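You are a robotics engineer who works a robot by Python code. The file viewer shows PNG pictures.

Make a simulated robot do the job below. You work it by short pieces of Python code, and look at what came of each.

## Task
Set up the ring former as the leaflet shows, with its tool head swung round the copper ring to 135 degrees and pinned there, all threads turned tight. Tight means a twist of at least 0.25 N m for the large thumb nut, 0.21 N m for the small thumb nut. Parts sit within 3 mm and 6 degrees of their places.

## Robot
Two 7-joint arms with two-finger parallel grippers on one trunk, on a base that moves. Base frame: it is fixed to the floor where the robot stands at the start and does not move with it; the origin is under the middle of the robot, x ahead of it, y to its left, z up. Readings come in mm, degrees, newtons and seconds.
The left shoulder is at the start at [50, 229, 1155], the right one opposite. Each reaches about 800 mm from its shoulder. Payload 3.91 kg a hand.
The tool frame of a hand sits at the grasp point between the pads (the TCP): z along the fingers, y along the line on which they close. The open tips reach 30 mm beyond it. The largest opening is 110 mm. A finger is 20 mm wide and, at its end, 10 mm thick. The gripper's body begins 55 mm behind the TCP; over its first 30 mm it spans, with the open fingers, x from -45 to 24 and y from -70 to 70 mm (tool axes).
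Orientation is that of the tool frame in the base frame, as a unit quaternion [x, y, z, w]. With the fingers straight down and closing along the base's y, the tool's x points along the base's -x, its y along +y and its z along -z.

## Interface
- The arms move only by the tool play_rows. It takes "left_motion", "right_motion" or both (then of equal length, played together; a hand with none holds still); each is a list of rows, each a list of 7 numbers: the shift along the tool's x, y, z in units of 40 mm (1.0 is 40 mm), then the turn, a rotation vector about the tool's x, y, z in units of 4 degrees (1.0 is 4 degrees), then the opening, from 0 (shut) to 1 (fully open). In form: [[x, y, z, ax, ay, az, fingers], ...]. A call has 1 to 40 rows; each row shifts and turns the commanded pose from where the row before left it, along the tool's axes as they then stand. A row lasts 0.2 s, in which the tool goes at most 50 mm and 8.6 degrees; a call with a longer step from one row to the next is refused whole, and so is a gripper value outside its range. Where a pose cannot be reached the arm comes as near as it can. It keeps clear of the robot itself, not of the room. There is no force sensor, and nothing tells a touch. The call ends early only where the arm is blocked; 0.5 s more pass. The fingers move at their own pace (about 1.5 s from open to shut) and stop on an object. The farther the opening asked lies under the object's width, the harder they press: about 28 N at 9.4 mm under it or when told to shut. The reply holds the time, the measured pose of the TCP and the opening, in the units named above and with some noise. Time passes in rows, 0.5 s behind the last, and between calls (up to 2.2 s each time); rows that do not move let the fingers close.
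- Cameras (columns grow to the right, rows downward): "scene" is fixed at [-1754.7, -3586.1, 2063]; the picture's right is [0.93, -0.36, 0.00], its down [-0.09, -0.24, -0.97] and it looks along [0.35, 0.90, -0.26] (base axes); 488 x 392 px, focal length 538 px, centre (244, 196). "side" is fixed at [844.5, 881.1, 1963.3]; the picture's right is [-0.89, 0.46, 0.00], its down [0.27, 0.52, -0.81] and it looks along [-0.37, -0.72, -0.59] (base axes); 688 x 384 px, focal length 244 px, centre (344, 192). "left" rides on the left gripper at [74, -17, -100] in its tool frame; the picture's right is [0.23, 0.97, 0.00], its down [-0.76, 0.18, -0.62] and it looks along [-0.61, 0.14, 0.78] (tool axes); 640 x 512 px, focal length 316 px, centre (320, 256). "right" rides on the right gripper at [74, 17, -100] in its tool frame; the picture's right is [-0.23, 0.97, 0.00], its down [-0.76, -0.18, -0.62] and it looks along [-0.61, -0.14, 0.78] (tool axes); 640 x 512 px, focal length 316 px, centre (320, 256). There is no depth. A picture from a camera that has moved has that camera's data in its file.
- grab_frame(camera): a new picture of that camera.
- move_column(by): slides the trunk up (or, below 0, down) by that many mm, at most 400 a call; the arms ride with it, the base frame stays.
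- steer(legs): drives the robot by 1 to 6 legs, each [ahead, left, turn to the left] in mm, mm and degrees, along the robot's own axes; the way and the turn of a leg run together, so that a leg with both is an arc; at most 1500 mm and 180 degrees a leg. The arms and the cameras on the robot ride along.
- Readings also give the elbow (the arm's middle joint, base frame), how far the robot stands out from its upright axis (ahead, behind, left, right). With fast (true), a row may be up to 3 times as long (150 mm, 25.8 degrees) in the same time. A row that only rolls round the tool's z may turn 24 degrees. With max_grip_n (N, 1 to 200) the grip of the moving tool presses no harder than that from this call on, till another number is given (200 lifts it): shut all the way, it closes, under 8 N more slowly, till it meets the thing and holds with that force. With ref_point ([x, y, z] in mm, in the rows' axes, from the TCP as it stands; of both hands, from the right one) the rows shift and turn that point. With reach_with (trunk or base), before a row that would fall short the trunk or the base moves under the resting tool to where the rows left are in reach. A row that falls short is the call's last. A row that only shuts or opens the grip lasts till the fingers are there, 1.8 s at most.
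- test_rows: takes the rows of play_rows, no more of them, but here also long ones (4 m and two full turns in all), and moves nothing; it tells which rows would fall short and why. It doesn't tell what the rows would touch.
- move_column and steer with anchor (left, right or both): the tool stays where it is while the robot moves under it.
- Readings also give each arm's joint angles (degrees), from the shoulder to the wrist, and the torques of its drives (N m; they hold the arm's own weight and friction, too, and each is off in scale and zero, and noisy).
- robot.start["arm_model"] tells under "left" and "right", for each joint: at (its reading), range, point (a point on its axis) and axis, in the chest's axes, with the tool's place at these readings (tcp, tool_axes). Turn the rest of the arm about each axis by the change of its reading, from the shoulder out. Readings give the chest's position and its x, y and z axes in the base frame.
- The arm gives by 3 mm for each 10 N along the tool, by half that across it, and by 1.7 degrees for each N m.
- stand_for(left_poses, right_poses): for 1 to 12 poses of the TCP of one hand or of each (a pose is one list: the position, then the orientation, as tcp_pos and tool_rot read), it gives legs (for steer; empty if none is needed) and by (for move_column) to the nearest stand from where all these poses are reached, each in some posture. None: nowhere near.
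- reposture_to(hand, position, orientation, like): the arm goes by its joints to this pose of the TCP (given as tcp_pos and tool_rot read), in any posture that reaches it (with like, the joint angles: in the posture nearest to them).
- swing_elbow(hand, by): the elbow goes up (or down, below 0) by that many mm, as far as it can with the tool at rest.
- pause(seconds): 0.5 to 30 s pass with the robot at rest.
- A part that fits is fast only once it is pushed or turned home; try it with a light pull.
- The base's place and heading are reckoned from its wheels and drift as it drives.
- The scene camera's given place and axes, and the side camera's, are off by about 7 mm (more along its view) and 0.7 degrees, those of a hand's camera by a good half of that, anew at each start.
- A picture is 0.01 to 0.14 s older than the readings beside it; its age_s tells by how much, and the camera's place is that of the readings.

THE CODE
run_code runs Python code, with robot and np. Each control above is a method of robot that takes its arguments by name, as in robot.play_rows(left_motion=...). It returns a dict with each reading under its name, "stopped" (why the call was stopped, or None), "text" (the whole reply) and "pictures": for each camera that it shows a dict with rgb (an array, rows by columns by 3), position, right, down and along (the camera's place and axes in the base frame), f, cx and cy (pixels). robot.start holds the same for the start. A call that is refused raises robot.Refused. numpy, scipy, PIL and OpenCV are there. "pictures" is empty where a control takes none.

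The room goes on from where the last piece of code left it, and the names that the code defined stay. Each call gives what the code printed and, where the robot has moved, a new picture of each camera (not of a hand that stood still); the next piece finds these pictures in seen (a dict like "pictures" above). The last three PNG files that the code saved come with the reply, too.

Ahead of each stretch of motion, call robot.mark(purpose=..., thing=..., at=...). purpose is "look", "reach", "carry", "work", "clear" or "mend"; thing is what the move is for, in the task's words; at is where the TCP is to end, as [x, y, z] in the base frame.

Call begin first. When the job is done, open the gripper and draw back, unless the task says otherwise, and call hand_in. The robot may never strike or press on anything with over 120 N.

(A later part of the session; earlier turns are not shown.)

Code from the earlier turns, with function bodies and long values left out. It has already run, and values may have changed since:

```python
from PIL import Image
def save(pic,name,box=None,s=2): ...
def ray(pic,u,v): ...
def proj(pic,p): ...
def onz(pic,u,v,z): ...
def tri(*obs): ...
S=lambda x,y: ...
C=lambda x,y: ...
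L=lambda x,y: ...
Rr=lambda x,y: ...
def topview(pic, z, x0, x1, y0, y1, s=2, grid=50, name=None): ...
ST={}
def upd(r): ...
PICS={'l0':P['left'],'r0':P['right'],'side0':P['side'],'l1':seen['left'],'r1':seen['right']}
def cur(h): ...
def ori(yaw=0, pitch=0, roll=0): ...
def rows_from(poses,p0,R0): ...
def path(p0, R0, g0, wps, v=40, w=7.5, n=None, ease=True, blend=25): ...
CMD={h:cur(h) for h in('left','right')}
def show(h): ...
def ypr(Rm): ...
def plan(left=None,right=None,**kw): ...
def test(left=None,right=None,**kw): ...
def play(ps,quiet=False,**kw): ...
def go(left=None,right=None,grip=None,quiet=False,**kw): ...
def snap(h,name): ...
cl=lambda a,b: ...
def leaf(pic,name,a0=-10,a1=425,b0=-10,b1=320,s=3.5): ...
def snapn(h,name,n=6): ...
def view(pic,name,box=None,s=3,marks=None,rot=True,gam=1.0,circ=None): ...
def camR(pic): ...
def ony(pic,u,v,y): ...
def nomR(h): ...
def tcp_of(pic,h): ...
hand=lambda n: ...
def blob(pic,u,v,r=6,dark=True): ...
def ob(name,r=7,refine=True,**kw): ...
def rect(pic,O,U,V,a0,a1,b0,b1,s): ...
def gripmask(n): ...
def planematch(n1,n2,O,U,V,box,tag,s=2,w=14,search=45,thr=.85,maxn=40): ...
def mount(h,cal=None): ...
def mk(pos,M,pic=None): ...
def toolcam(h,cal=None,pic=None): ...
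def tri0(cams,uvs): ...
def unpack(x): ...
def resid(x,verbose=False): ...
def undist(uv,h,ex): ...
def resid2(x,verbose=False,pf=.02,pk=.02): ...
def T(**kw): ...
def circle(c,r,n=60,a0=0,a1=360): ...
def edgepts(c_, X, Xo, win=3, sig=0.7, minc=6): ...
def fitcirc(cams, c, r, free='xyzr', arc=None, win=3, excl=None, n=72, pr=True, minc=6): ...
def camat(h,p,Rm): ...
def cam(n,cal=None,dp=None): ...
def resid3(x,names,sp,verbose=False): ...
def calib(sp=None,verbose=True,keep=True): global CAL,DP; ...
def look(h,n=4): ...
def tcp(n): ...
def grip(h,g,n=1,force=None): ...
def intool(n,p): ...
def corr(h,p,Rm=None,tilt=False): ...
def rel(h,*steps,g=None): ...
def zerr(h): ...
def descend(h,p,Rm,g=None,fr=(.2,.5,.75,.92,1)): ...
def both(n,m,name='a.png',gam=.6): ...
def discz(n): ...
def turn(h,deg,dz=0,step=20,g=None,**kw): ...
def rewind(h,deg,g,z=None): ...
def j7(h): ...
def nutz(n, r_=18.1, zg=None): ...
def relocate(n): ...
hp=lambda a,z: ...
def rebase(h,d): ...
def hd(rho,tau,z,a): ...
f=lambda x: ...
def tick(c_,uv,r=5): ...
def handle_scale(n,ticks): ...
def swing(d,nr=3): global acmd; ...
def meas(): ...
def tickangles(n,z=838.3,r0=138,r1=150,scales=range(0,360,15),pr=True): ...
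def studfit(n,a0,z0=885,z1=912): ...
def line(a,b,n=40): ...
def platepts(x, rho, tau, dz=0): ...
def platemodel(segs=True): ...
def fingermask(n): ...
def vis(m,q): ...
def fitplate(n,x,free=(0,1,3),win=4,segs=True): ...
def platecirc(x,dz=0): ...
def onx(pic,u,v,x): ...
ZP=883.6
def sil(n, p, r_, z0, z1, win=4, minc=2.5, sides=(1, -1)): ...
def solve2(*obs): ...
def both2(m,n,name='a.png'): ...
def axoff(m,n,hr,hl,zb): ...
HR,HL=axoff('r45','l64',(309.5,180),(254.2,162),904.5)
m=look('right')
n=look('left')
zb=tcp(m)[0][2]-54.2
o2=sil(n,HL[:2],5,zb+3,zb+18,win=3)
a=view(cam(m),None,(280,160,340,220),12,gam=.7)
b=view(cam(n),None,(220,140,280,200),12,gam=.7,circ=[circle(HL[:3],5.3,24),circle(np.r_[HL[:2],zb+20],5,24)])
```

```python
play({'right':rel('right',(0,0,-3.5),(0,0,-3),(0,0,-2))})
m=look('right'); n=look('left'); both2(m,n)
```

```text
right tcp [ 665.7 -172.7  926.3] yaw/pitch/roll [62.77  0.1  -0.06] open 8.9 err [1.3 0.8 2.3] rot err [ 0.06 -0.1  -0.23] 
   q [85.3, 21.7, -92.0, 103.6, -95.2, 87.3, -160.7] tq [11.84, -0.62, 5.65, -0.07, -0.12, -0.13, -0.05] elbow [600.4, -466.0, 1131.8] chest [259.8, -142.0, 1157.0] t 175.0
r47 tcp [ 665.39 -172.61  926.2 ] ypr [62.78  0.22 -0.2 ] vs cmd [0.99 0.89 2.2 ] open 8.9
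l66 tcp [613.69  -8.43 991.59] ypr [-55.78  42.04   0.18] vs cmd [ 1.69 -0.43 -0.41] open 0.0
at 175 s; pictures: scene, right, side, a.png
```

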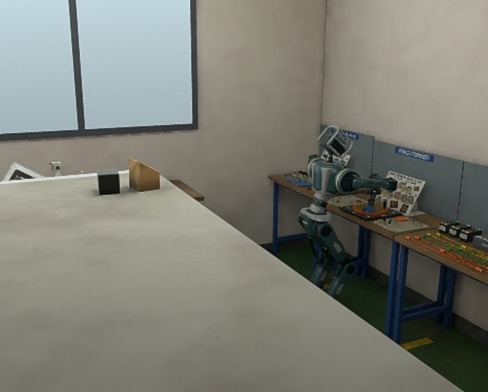

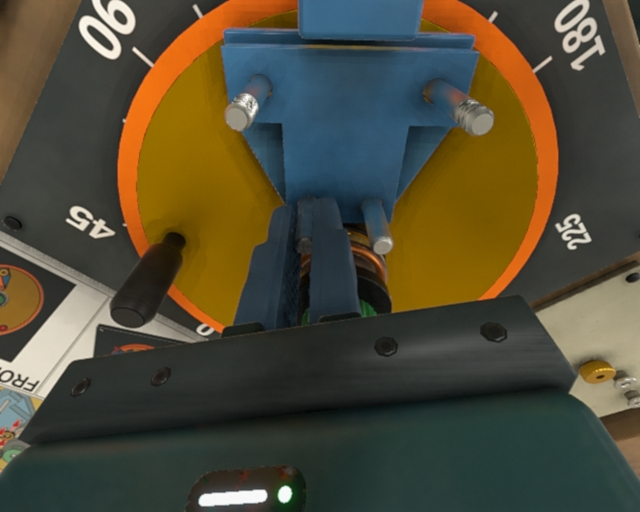

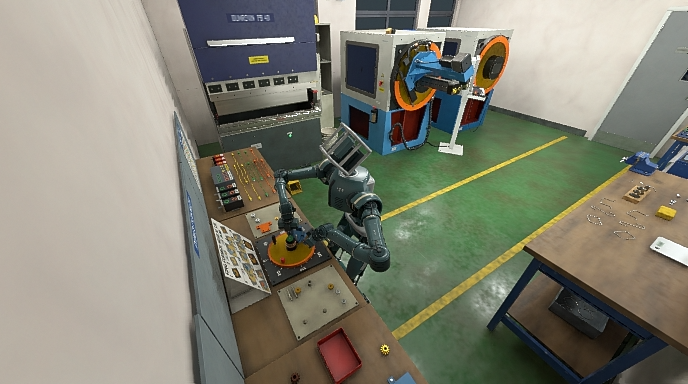

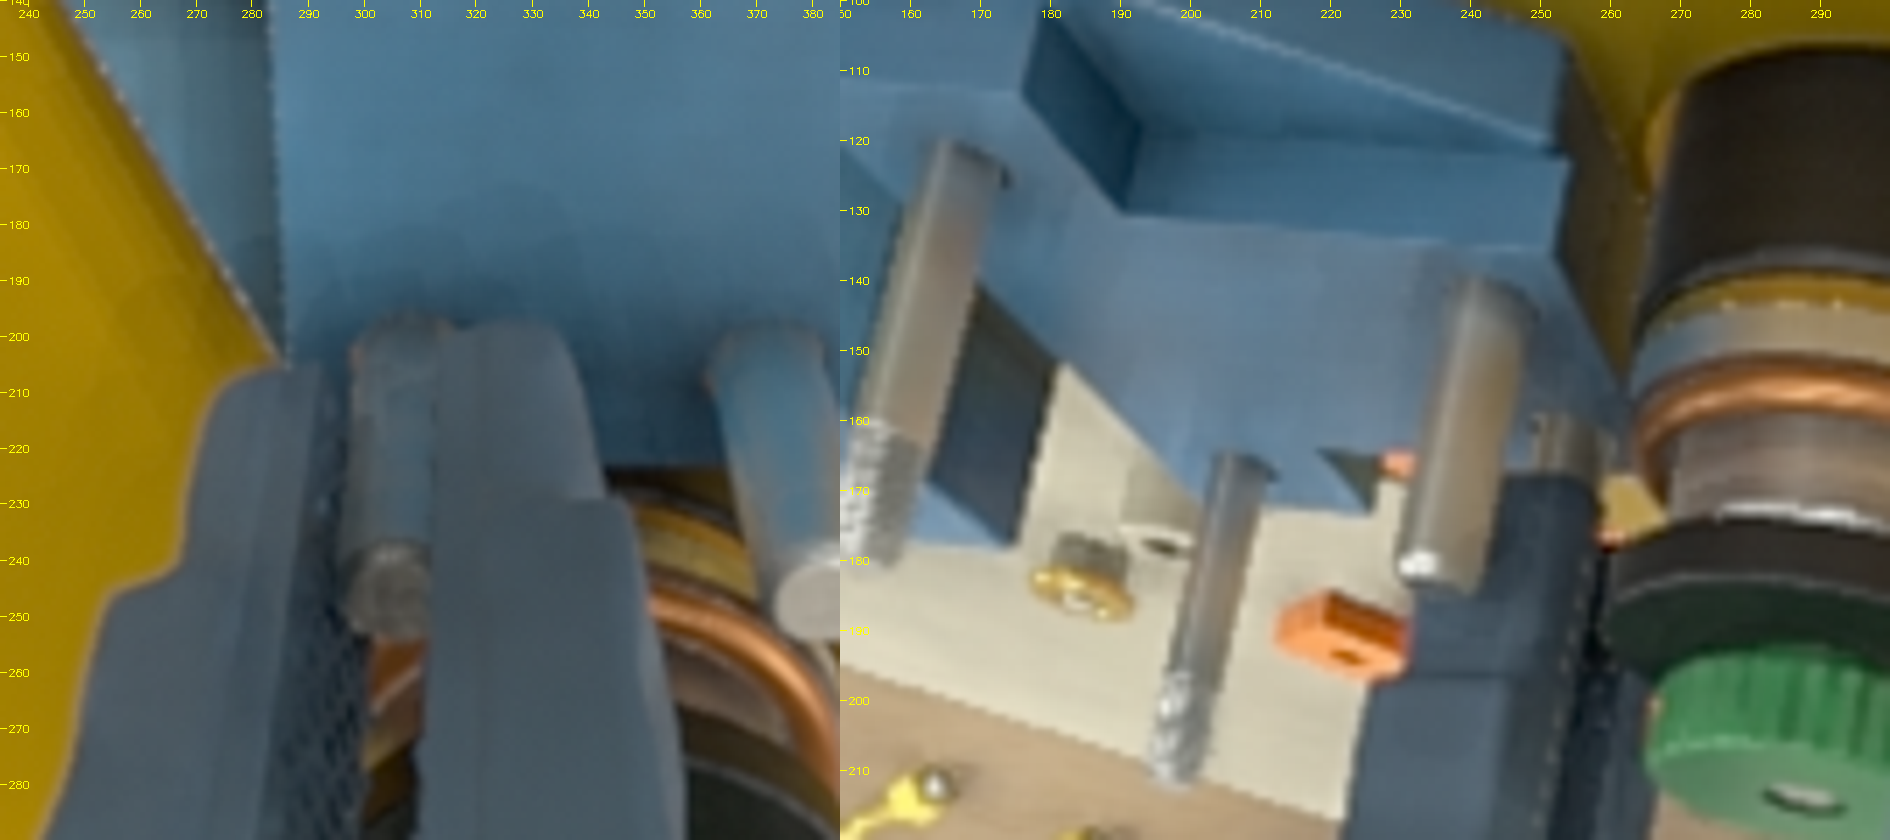

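```python
names=[k for k in PICS if k[0]=='r' and int(k[1:])>=30]
for k in names:
    p,Rm=tcp(k); c_=cam(k)
    print(k,p,ypr(Rm),[np.round(proj(c_,np.array(x,float))).tolist() for x in [(591,-450,841),(688,-443,841),(803,-478,850),(820,-540,850)]])
ims=[]
for X in [(591,-450,841),(688,-443,841)]:
    row=[]
    for k in ['r31','r32','r36','r38','r42','r44']:
        u=proj(cam(k),np.array(X,float))
        if 30<u[0]<610 and 30<u[1]<480: row.append(view(cam(k),None,(round(u[0])-30,round(u[1])-30,round(u[0])+30,round(u[1])+30),5,gam=.9))
        else: row.append(np.zeros((300,300,3),np.uint8))
    ims.append(np.hstack(row))
Image.fromarray(np.vstack(ims)).save('a.png')
```

```text
r30 [ 621.14 -287.24  995.83] [51.82 39.94  0.05] [[-864.0, -1253.0], [-230.0, -151.0], [-237.0, 58.0], [-495.0, 19.0]]
r31 [ 723.4  -540.12  902.85] [-83.01  -0.03  -0.07] [[-26.0, 25.0], [189.0, -29.0], [483.0, 45.0], [491.0, 180.0]]
r32 [ 723.36 -536.76  860.48] [-82.2    0.11  -0.07] [[-133.0, 37.0], [150.0, -28.0], [537.0, 74.0], [529.0, 233.0]]
r33 [ 633.71 -183.43  975.71] [-131.36   -0.01   -0.24] [[486.0, 315.0], [567.0, 258.0], [740.0, 194.0], [790.0, 218.0]]
r34 [ 635.12 -182.92  958.86] [-131.38    0.03   -0.42] [[492.0, 328.0], [578.0, 271.0], [763.0, 206.0], [814.0, 231.0]]
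r35 [ 633.91 -183.23  904.27] [-131.25   -0.27   -0.15] [[516.0, 374.0], [622.0, 316.0], [857.0, 250.0], [913.0, 277.0]]
r36 [ 585.48 -388.14  917.83] [ 9.88 -0.09  0.02] [[213.0, 192.0], [252.0, 299.0], [238.0, 385.0], [183.0, 395.0]]
r37 [ 589.03 -387.22  880.61] [ 9.87 -0.06  0.11] [[190.0, 218.0], [241.0, 334.0], [228.0, 421.0], [168.0, 431.0]]
r38 [ 641.36 -150.87  957.77] [27.62 -0.03  0.14] [[-290.0, -111.0], [-142.0, 110.0], [-119.0, 245.0], [-195.0, 246.0]]
r39 [ 641.72 -151.39  932.16] [27.67 -0.04  0.24] [[-389.0, -131.0], [-193.0, 121.0], [-156.0, 265.0], [-240.0, 266.0]]
r40 [ 641.61 -150.88  924.67] [27.53  0.01  0.12] [[-422.0, -135.0], [-208.0, 126.0], [-166.0, 272.0], [-251.0, 272.0]]
r41 [ 686.41 -379.42  916.84] [20.02  0.18  0.13] [[160.0, -61.0], [203.0, 169.0], [170.0, 306.0], [94.0, 314.0]]
r42 [ 686.41 -379.42  916.84] [20.02  0.18  0.13] [[160.0, -61.0], [203.0, 169.0], [170.0, 306.0], [94.0, 314.0]]
r43 [ 686.19 -379.38  882.06] [20.04  0.19 -0.  ] [[118.0, -78.0], [184.0, 197.0], [152.0, 343.0], [68.0, 351.0]]
r44 [ 687.03 -379.91  881.69] [19.96  0.22  0.18] [[117.0, -82.0], [184.0, 196.0], [152.0, 344.0], [67.0, 352.0]]
r45 [ 663.16 -173.34  958.69] [62.85  0.2  -0.05] [[-321.0, -1117.0], [-273.0, -408.0], [-441.0, -187.0], [-764.0, -368.0]]
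r46 [ 664.99 -172.    940.48] [62.83  0.09  0.03] [[-520.0, -1485.0], [-372.0, -486.0], [-544.0, -220.0], [-947.0, -440.0]]
r47 [ 665.39 -172.61  926.2 ] [62.78  0.22 -0.2 ] [[-776.0, -1947.0], [-465.0, -554.0], [-631.0, -242.0], [-1111.0, -497.0]]
at 175 s; pictures: a.png
```

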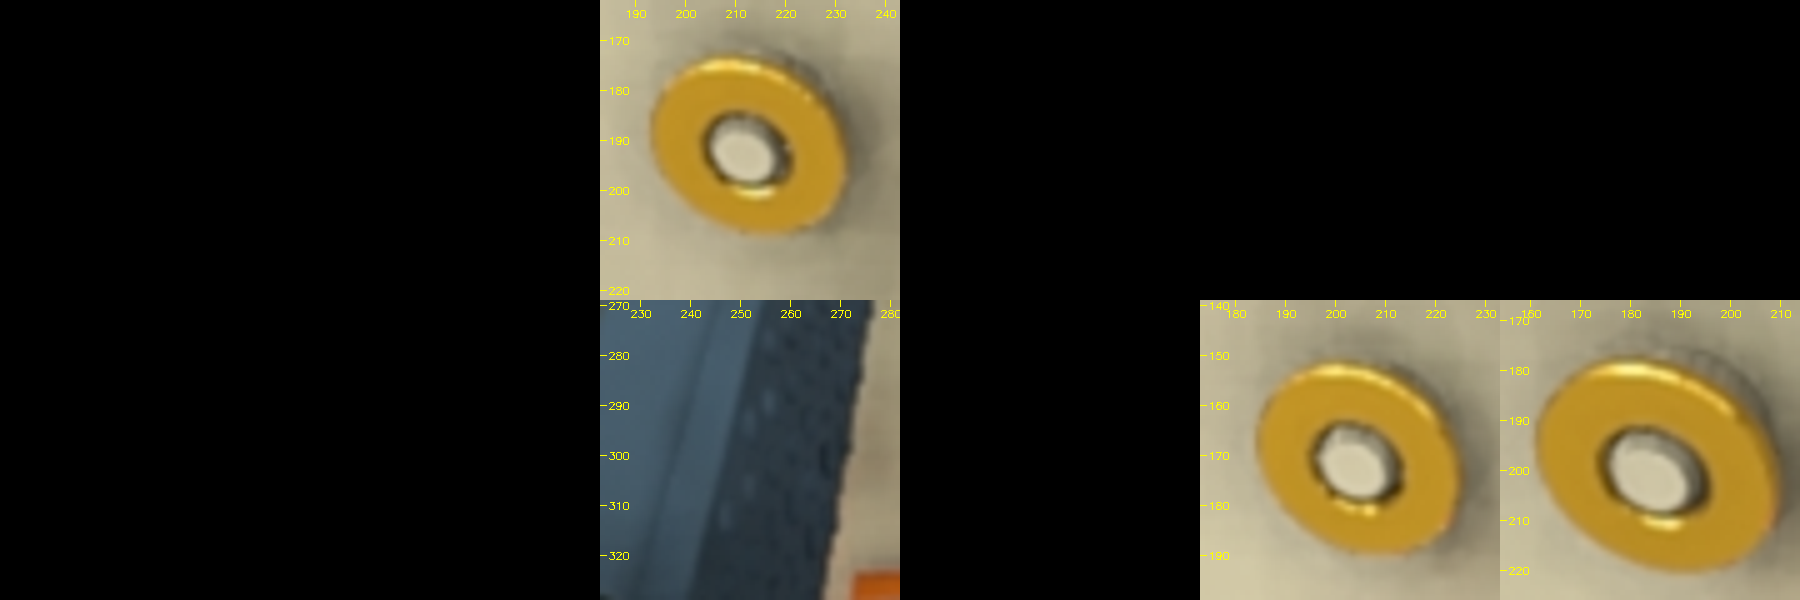

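```python
c1=onz(cam('r36'),212.5,191.5,840); c2=onz(cam('r42'),204.5,171,840)
print(c1,c2)
for k,c in [('r36',c1),('r37',c1),('r42',c2),('r43',c2),('r44',c2)]:
    x=fitcirc([cam(k)],c,12,free='xyr',win=3)
x=fitcirc([cam('r36'),cam('r37')],c1,12,free='xyzr'); x=fitcirc([cam('r42'),cam('r43'),cam('r44')],c2,12,free='xyzr')
for k in ['r36','r37']:
    pass
Image.fromarray(np.hstack([view(cam('r36'),None,(100,100,420,420),3),view(cam('r37'),None,(100,130,420,450),3)])).save('a.png')
Image.fromarray(np.hstack([view(cam('r31'),None,(320,0,640,320),3),view(cam('r32'),None,(320,0,640,320),3)])).save('b.png')
view(cam('l66'),'c.png',(140,140,280,240),10)
```

```text
[ 591.46 -450.55  840.  ] [ 689.77 -442.78  840.  ]
   circle [ 591.85 -450.56  840.  ] d 24.08 n 72 in 68 mad 0.12
   circle [ 590.12 -449.36  840.  ] d 23.81 n 65 in 60 mad 0.12
   circle [ 690.27 -442.69  840.  ] d 23.91 n 71 in 60 mad 0.17
   circle [ 691.13 -443.12  840.  ] d 24.07 n 68 in 65 mad 0.11
   circle [ 691.   -443.11  840.  ] d 23.98 n 69 in 62 mad 0.11
   circle [ 598.97 -456.88  824.83] d 26.30 n 133 in 109 mad 0.25
   circle [ 687.34 -440.63  846.16] d 23.03 n 209 in 184 mad 0.15
at 175 s; pictures: a.png, b.png, c.png
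```

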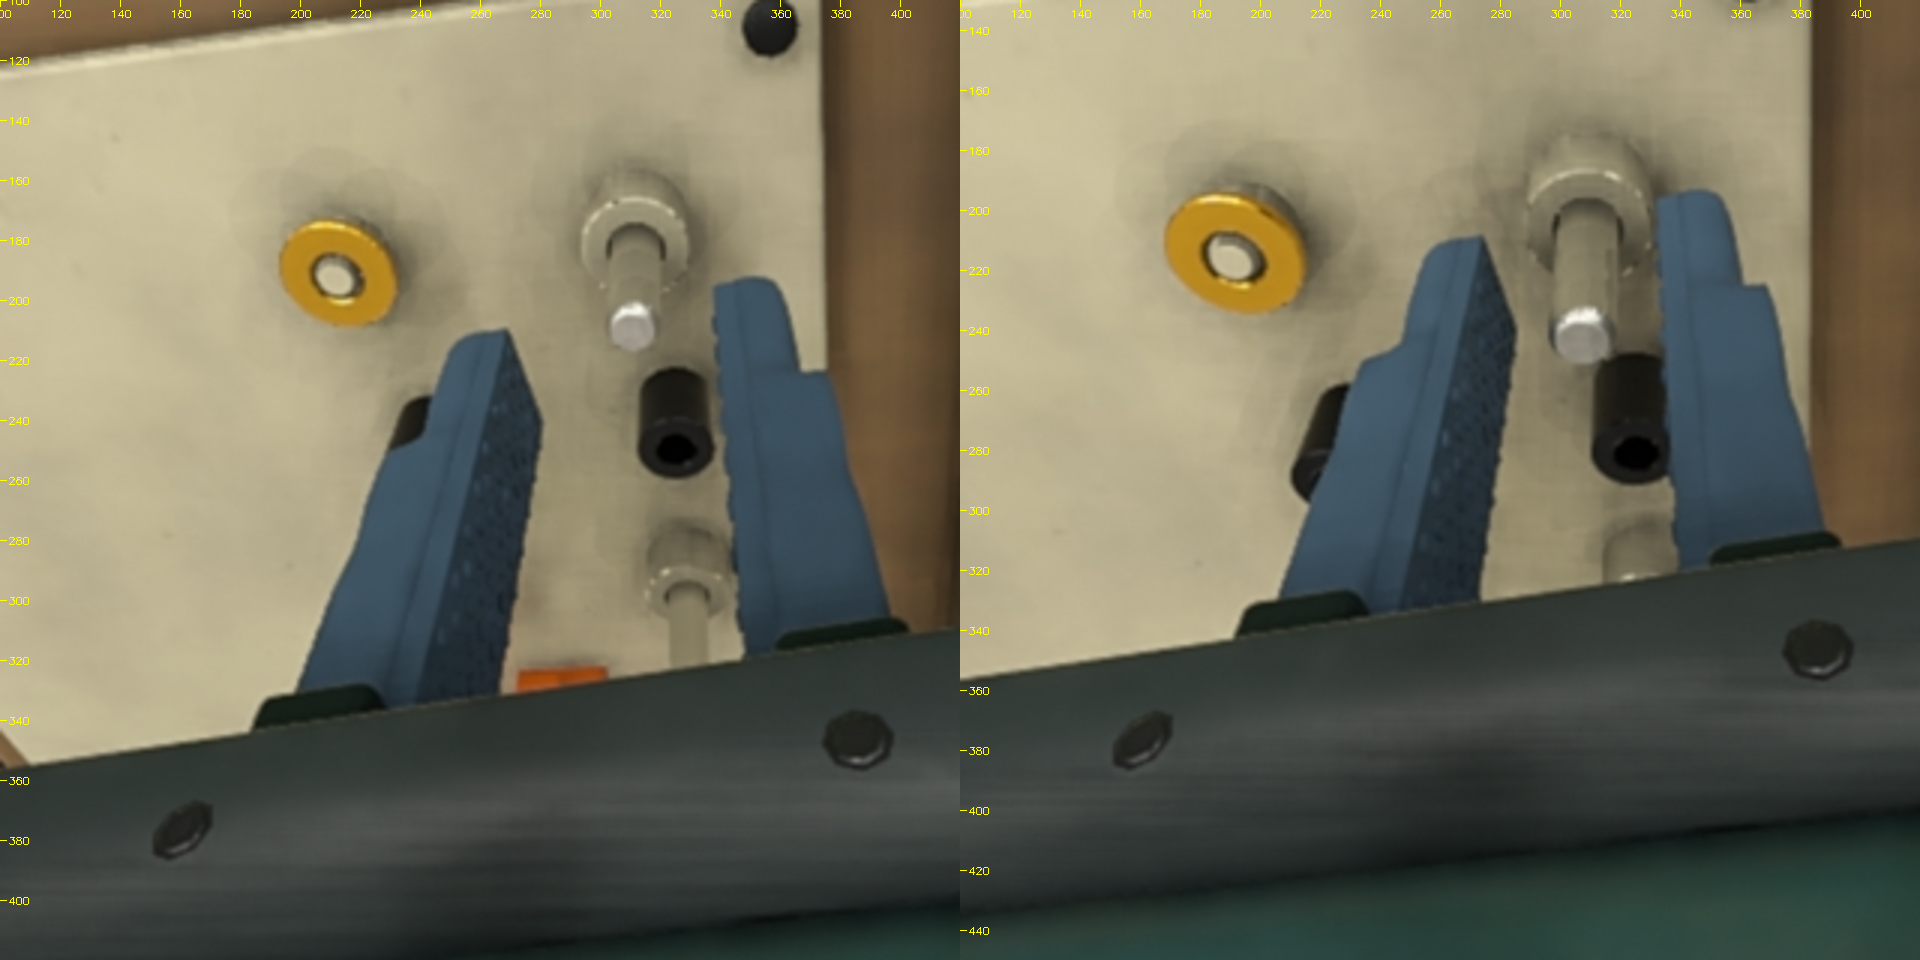

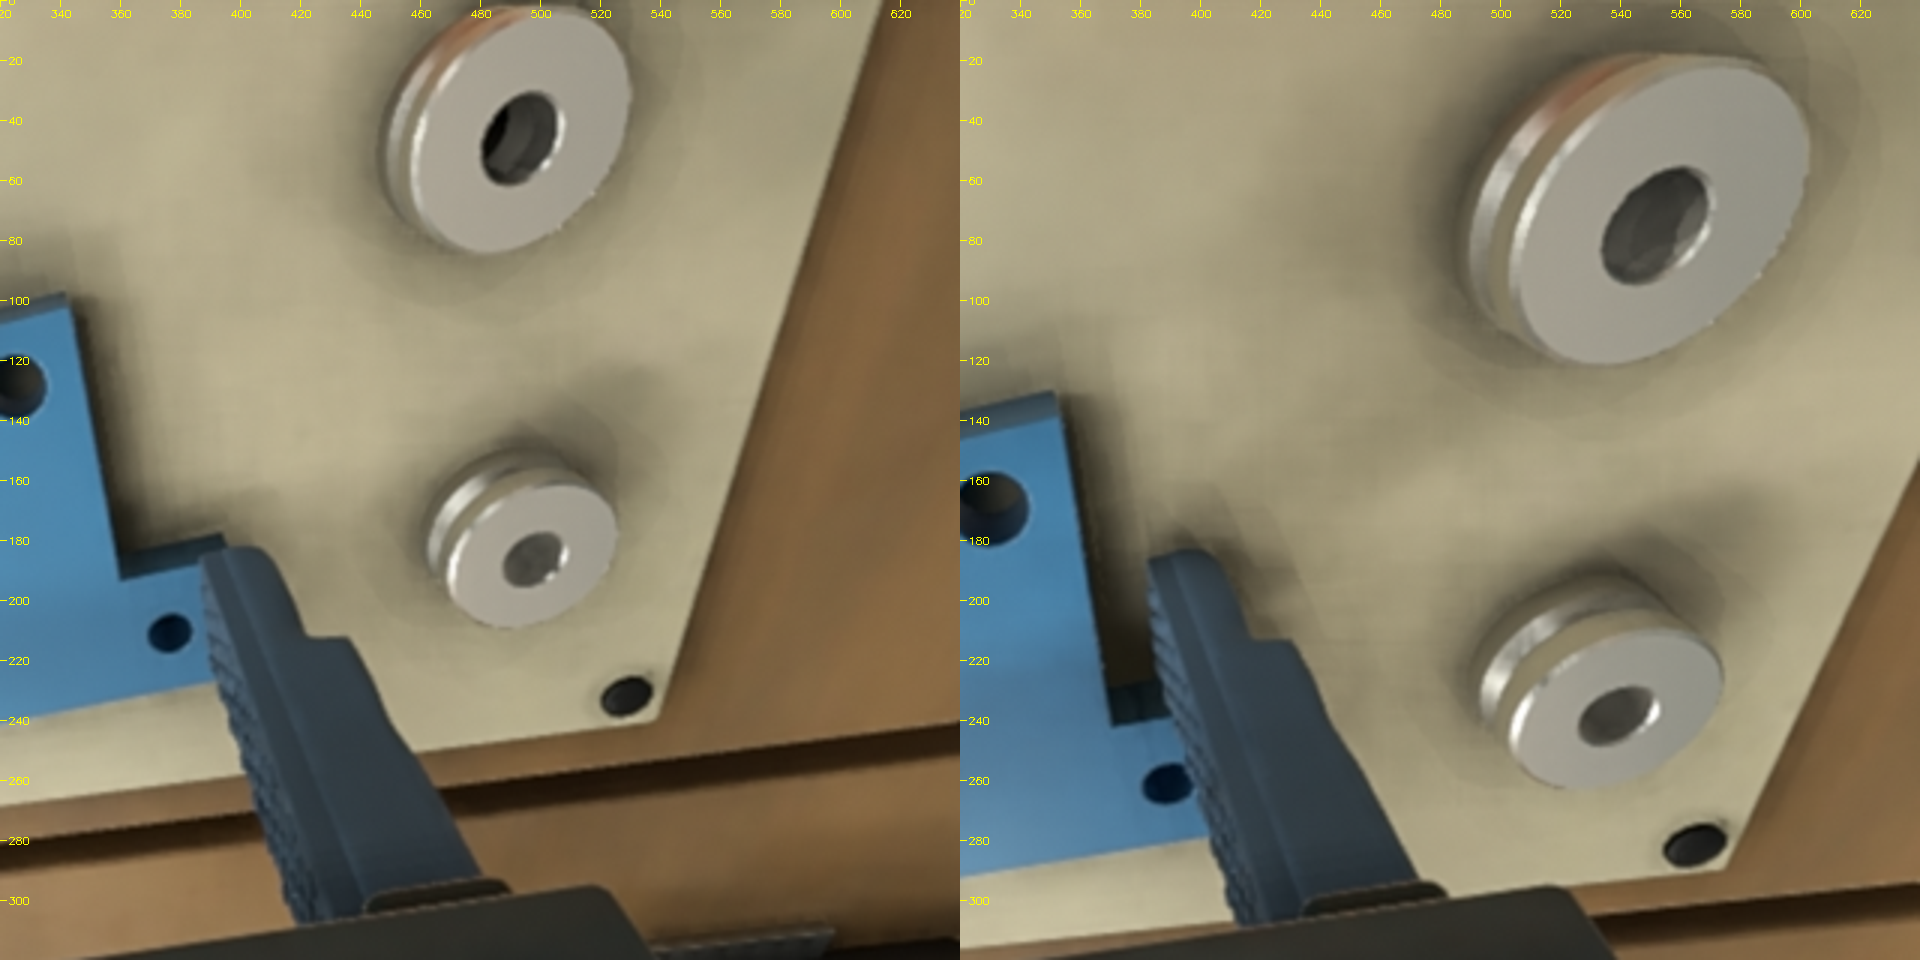

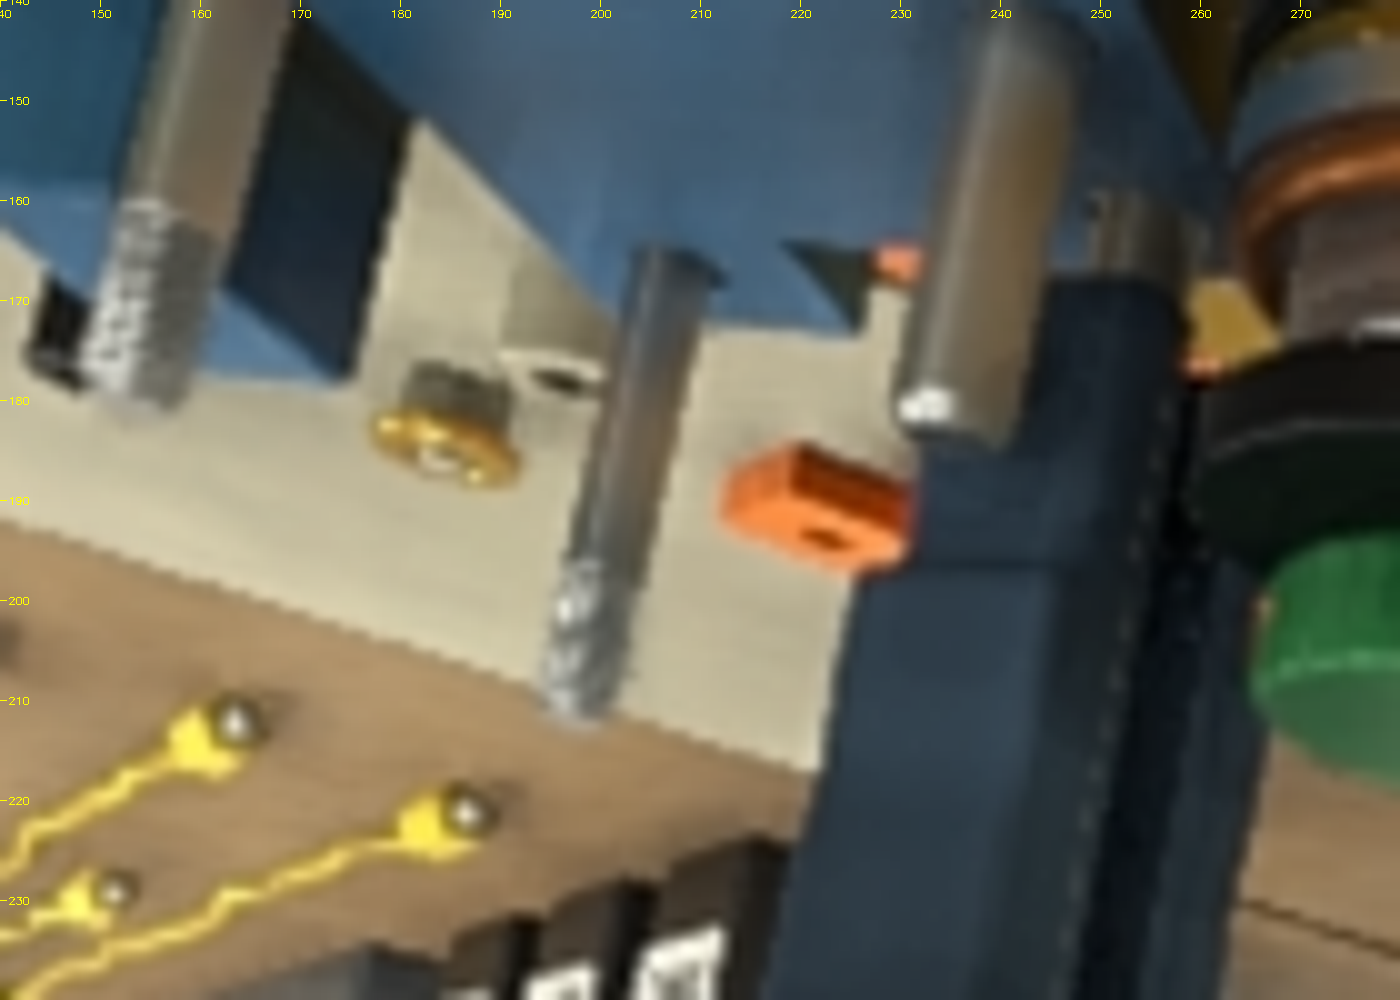

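```python
print(T(r42=(204.8,171.3),l66=(185,185.4)))
W2=np.array([690.7,-443.0,839.9]); W1=np.array([591.0,-450.0,839.9])
def toolx(yaw): return ori(yaw).apply([1,0,0])
robot.mark(purpose='clear',thing='second steel axle',at=[664.5,-173.5,975])
p=CMD['right'][0].copy()
play({'right':[(p+[0,0,1],ori(63),.17)]},quiet=True)
tg=W2+2*toolx(10)
robot.mark(purpose='reach',thing='small brass washer',at=[tg[0],tg[1],864.5])
go(right=[(p+[0,0,12],ori(63),.17),(p+[0,0,40],ori(63),.17),((668,-200,985),ori(57),.25),((682,-340,965),ori(28),.33),((tg[0],tg[1]+8,910),ori(10),.33),((tg[0],tg[1]-.8,890),ori(10),.33),((tg[0],tg[1]-.8,882),ori(10),.33)])
m=look('right'); n=look('left'); 
x=fitcirc([cam(m)],W2,12,free='xyr'); print(intool(m,x[:3]))
both2(m,n)
```

```text
(array([ 690.6 , -442.98,  838.9 ]), [[0.0, 0.2], [-0.5, -0.4]])
right tcp [ 689.1 -443.1  881.7] yaw/pitch/roll [10.21 -0.35 -0.08] open 35.7 err [ 0.37  1.05 -0.3 ] rot err [-0.14  0.33  0.21] 
   q [80.8, 62.9, -93.6, 107.0, -97.4, 80.3, -145.1] tq [10.66, 0.53, 6.03, 0.62, -0.05, 0.06, -0.02] elbow [466.6, -636.4, 1127.9] chest [259.4, -141.9, 1152.5] t 178.2
r48 tcp [ 689.12 -443.09  881.84] ypr [10.09 -0.21 -0.07] vs cmd [ 0.38  1.06 -0.16] open 35.7
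l67 tcp [613.8   -8.39 991.59] ypr [-55.76  42.04   0.17] vs cmd [ 1.8  -0.39 -0.41] open 0.0
   circle [ 691.92 -442.42  839.9 ] d 24.13 n 72 in 65 mad 0.13
[-3.03  0.22 41.93]
at 178 s; pictures: scene, right, side, a.png
```

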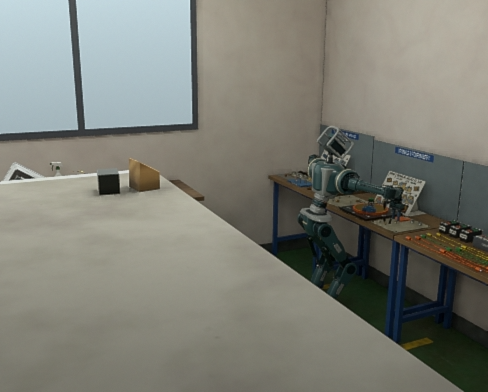

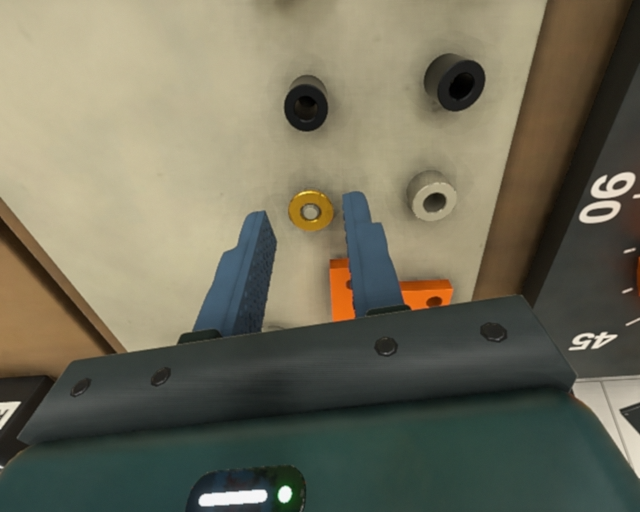

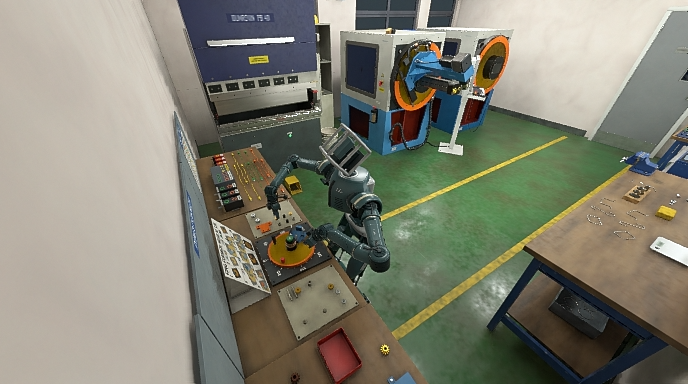

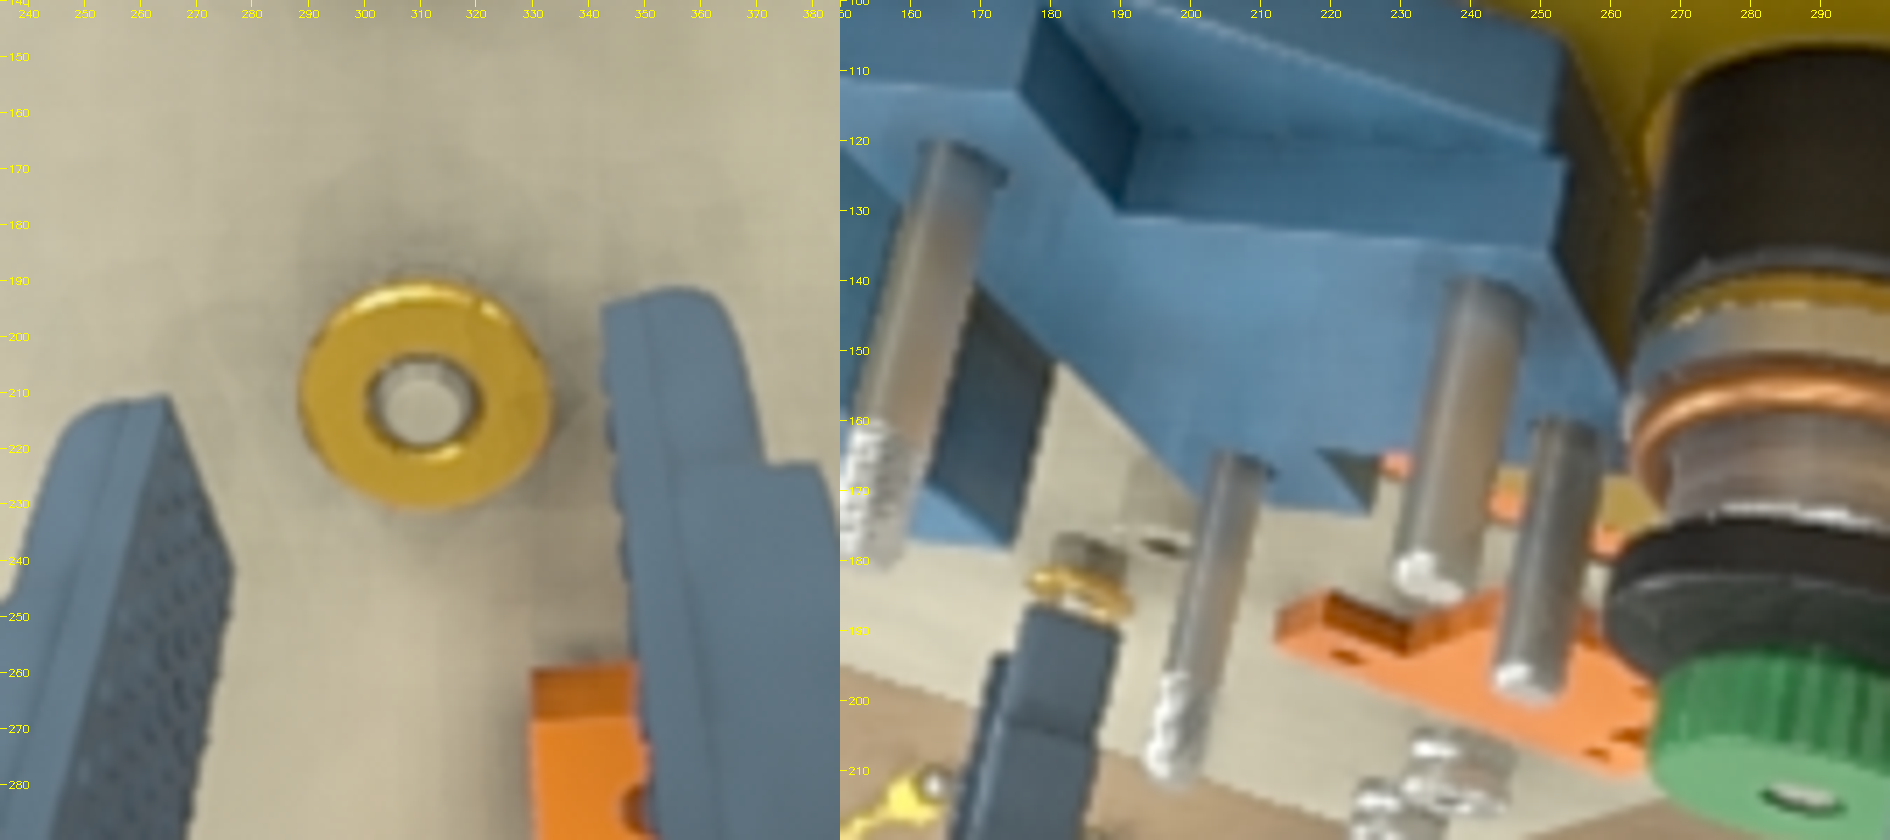

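```python
descend('right',CMD['right'][0]+[.5,0,-17],ori(10),fr=(.35,.7,.92,1))
m=look('right'); n=look('left'); 
x=fitcirc([cam(m)],W2,12,free='xyr'); print(intool(m,x[:3]))
x=fitcirc([cam(m)],x[:3],12,free='xyz'); print(intool(m,x[:3]))
both2(m,n)
```

```text
right tcp [ 689.6 -442.   864.9] yaw/pitch/roll [10.21 -0.35 -0.08] open 35.7 err [ 0.37  2.15 -0.1 ] rot err [-0.14  0.33  0.21] 
   q [79.0, 62.0, -94.3, 105.9, -98.9, 78.3, -145.2] tq [10.23, 1.43, 6.08, 0.53, -0.01, -0.04, -0.03] elbow [469.4, -635.4, 1120.6] chest [259.4, -141.8, 1152.4] t 179.4
r49 tcp [ 689.8  -441.69  864.82] ypr [10.2  -0.18 -0.14] vs cmd [ 0.57  2.46 -0.18] open 35.7
l68 tcp [613.73  -8.43 991.55] ypr [-55.77  42.04   0.17] vs cmd [ 1.73 -0.43 -0.45] open 0.0
   circle [ 691.24 -441.92  839.9 ] d 24.07 n 70 in 58 mad 0.14
[-1.45 -0.41 24.92]
   circle [ 691.   -441.88  840.28] d 24.00 n 70 in 58 mad 0.15
[-1.22 -0.34 24.55]
at 179 s; pictures: scene, right, side, a.png
```

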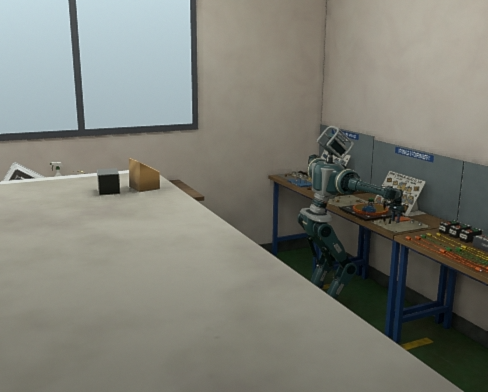

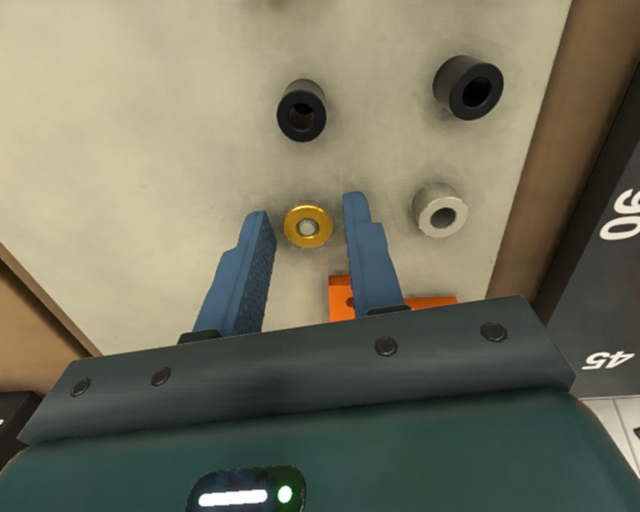

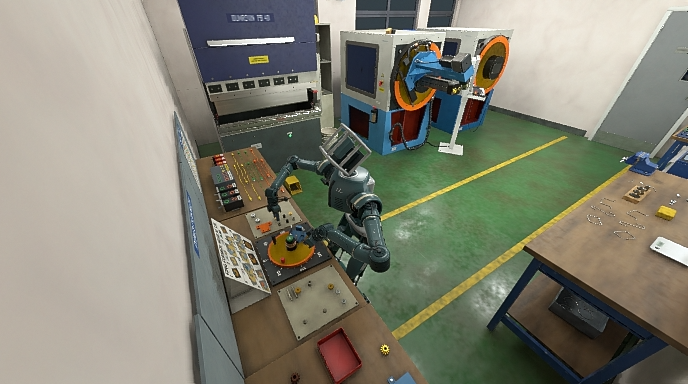

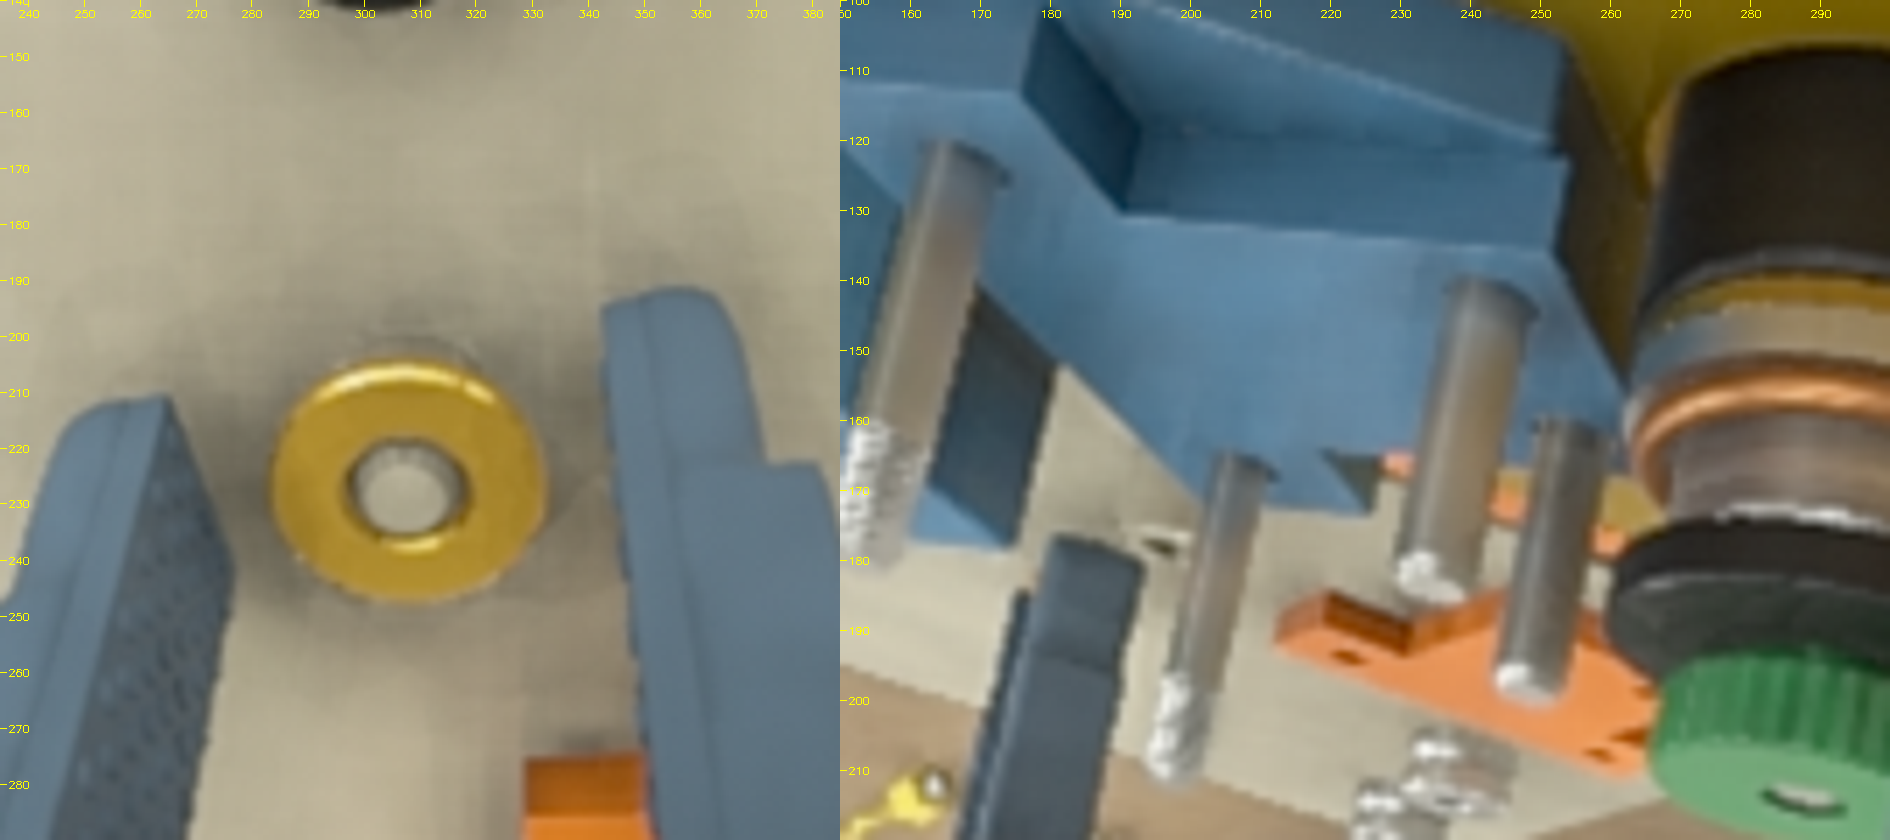

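```python
grip('right',0)
m=look('right')
view(cam(m),'a.png',(260,170,360,270),9,gam=.8)
```

```text
right tcp [ 689.5 -442.3  864.9] yaw/pitch/roll [10.21  0.13  0.22] open 22.9 err [ 0.27  1.85 -0.1 ] rot err [ 0.24 -0.09  0.21] 
   q [78.9, 62.4, -94.1, 106.0, -98.7, 77.9, -145.5] tq [10.62, 1.09, 6.0, 0.44, 0.02, 0.06, -0.04] elbow [466.9, -637.4, 1117.7] chest [259.4, -141.9, 1152.4] t 180.2
r50 tcp [ 689.72 -442.19  865.32] ypr [10.12  0.05  0.35] vs cmd [0.49 1.96 0.32] open 22.9
at 180 s; pictures: scene, right, side, a.png
```

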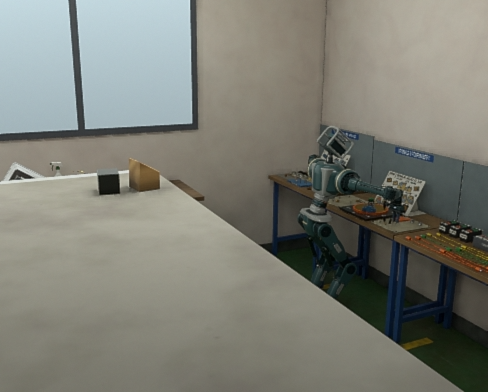

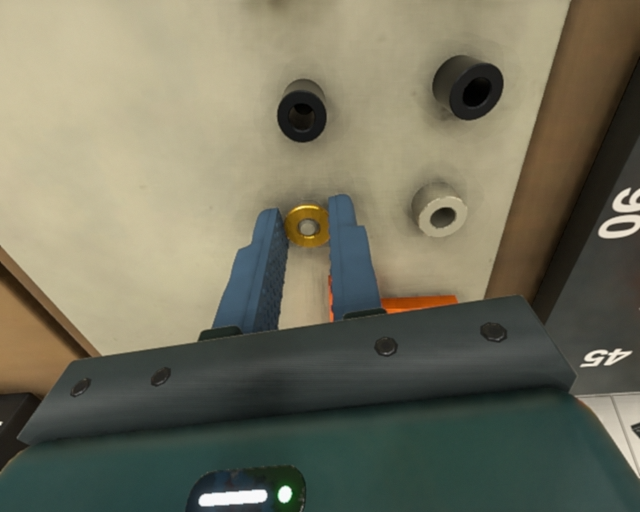

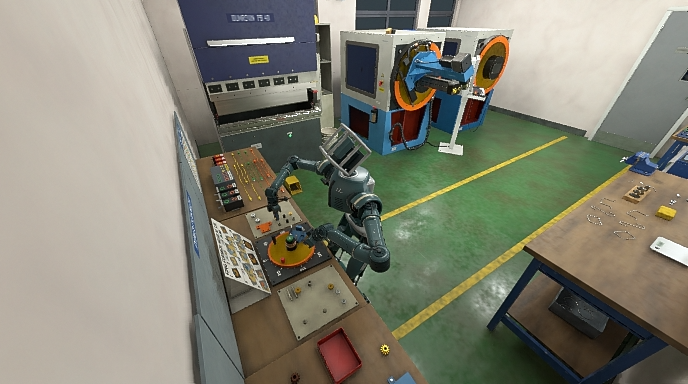

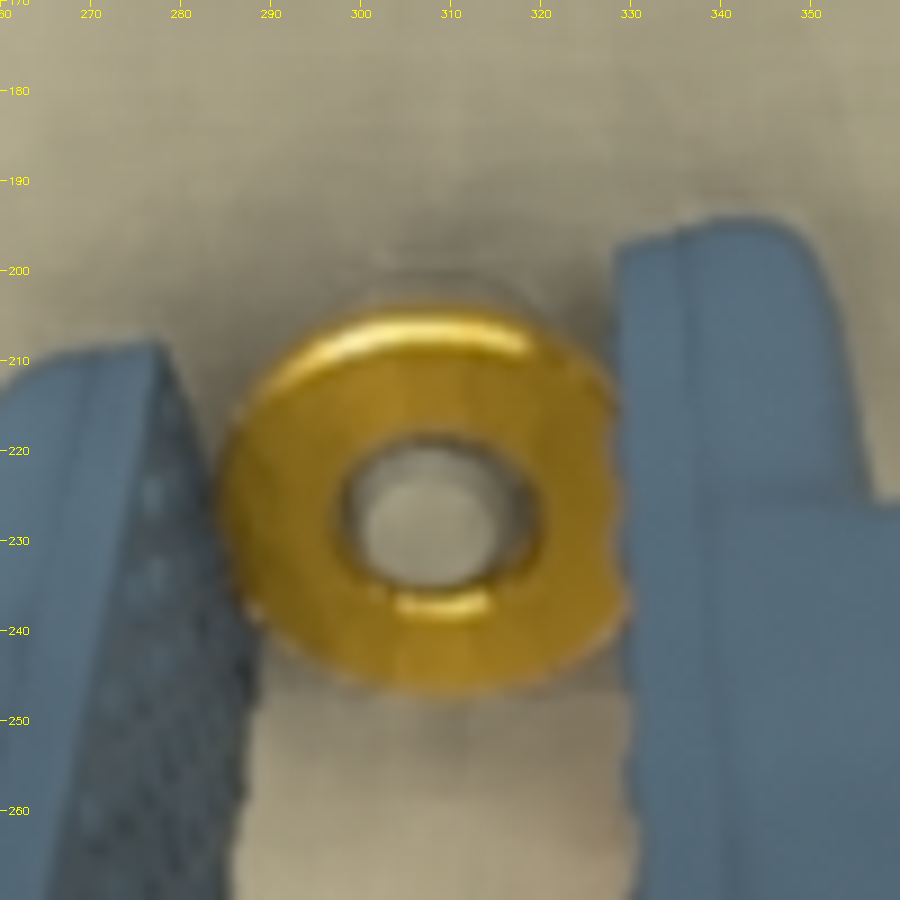

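```python
print(T(r45=(371.7,211.2),l64=(235.2,184)))
robot.mark(purpose='carry',thing='small brass washer',at=[638,-152,917])
p=CMD['right'][0].copy(); tg=np.r_[639.3,-152.0,0]+1.5*toolx(10)+[0,-.8,0]
go(right=[(p+[0,0,8],ori(10),0),(p+[0,0,30],ori(10),0),((672,-340,965),ori(10),0),((648,-215,985),ori(10),0),((tg[0]+1,tg[1]-6,975),ori(10),0),((tg[0],tg[1],963),ori(10),0),((tg[0],tg[1],955),ori(10),0)])
m=look('right'); n=look('left'); both2(m,n)
```

```text
(array([ 639.1 , -151.54,  919.51]), [[-0.2, 0.3], [-0.6, -0.4]])
right tcp [ 636.9 -151.8  956.2] yaw/pitch/roll [10.1   0.12  0.1 ] open 22.9 err [-0.92  1.26  1.2 ] rot err [ 0.12 -0.1   0.1 ] 
   q [88.8, 18.6, -89.8, 107.1, -91.1, 90.0, -101.7] tq [12.7, 0.36, 6.44, 0.0, 0.1, 0.09, -0.07] elbow [611.1, -451.7, 1146.5] chest [259.3, -142.3, 1152.0] t 183.0
r51 tcp [ 637.5  -151.27  956.18] ypr [10.02 -0.    0.17] vs cmd [-0.32  1.79  1.18] open 22.9
l69 tcp [613.73  -8.44 991.49] ypr [-55.78  42.03   0.17] vs cmd [ 1.73 -0.44 -0.51] open 0.0
at 183 s; pictures: scene, right, side, a.png
```

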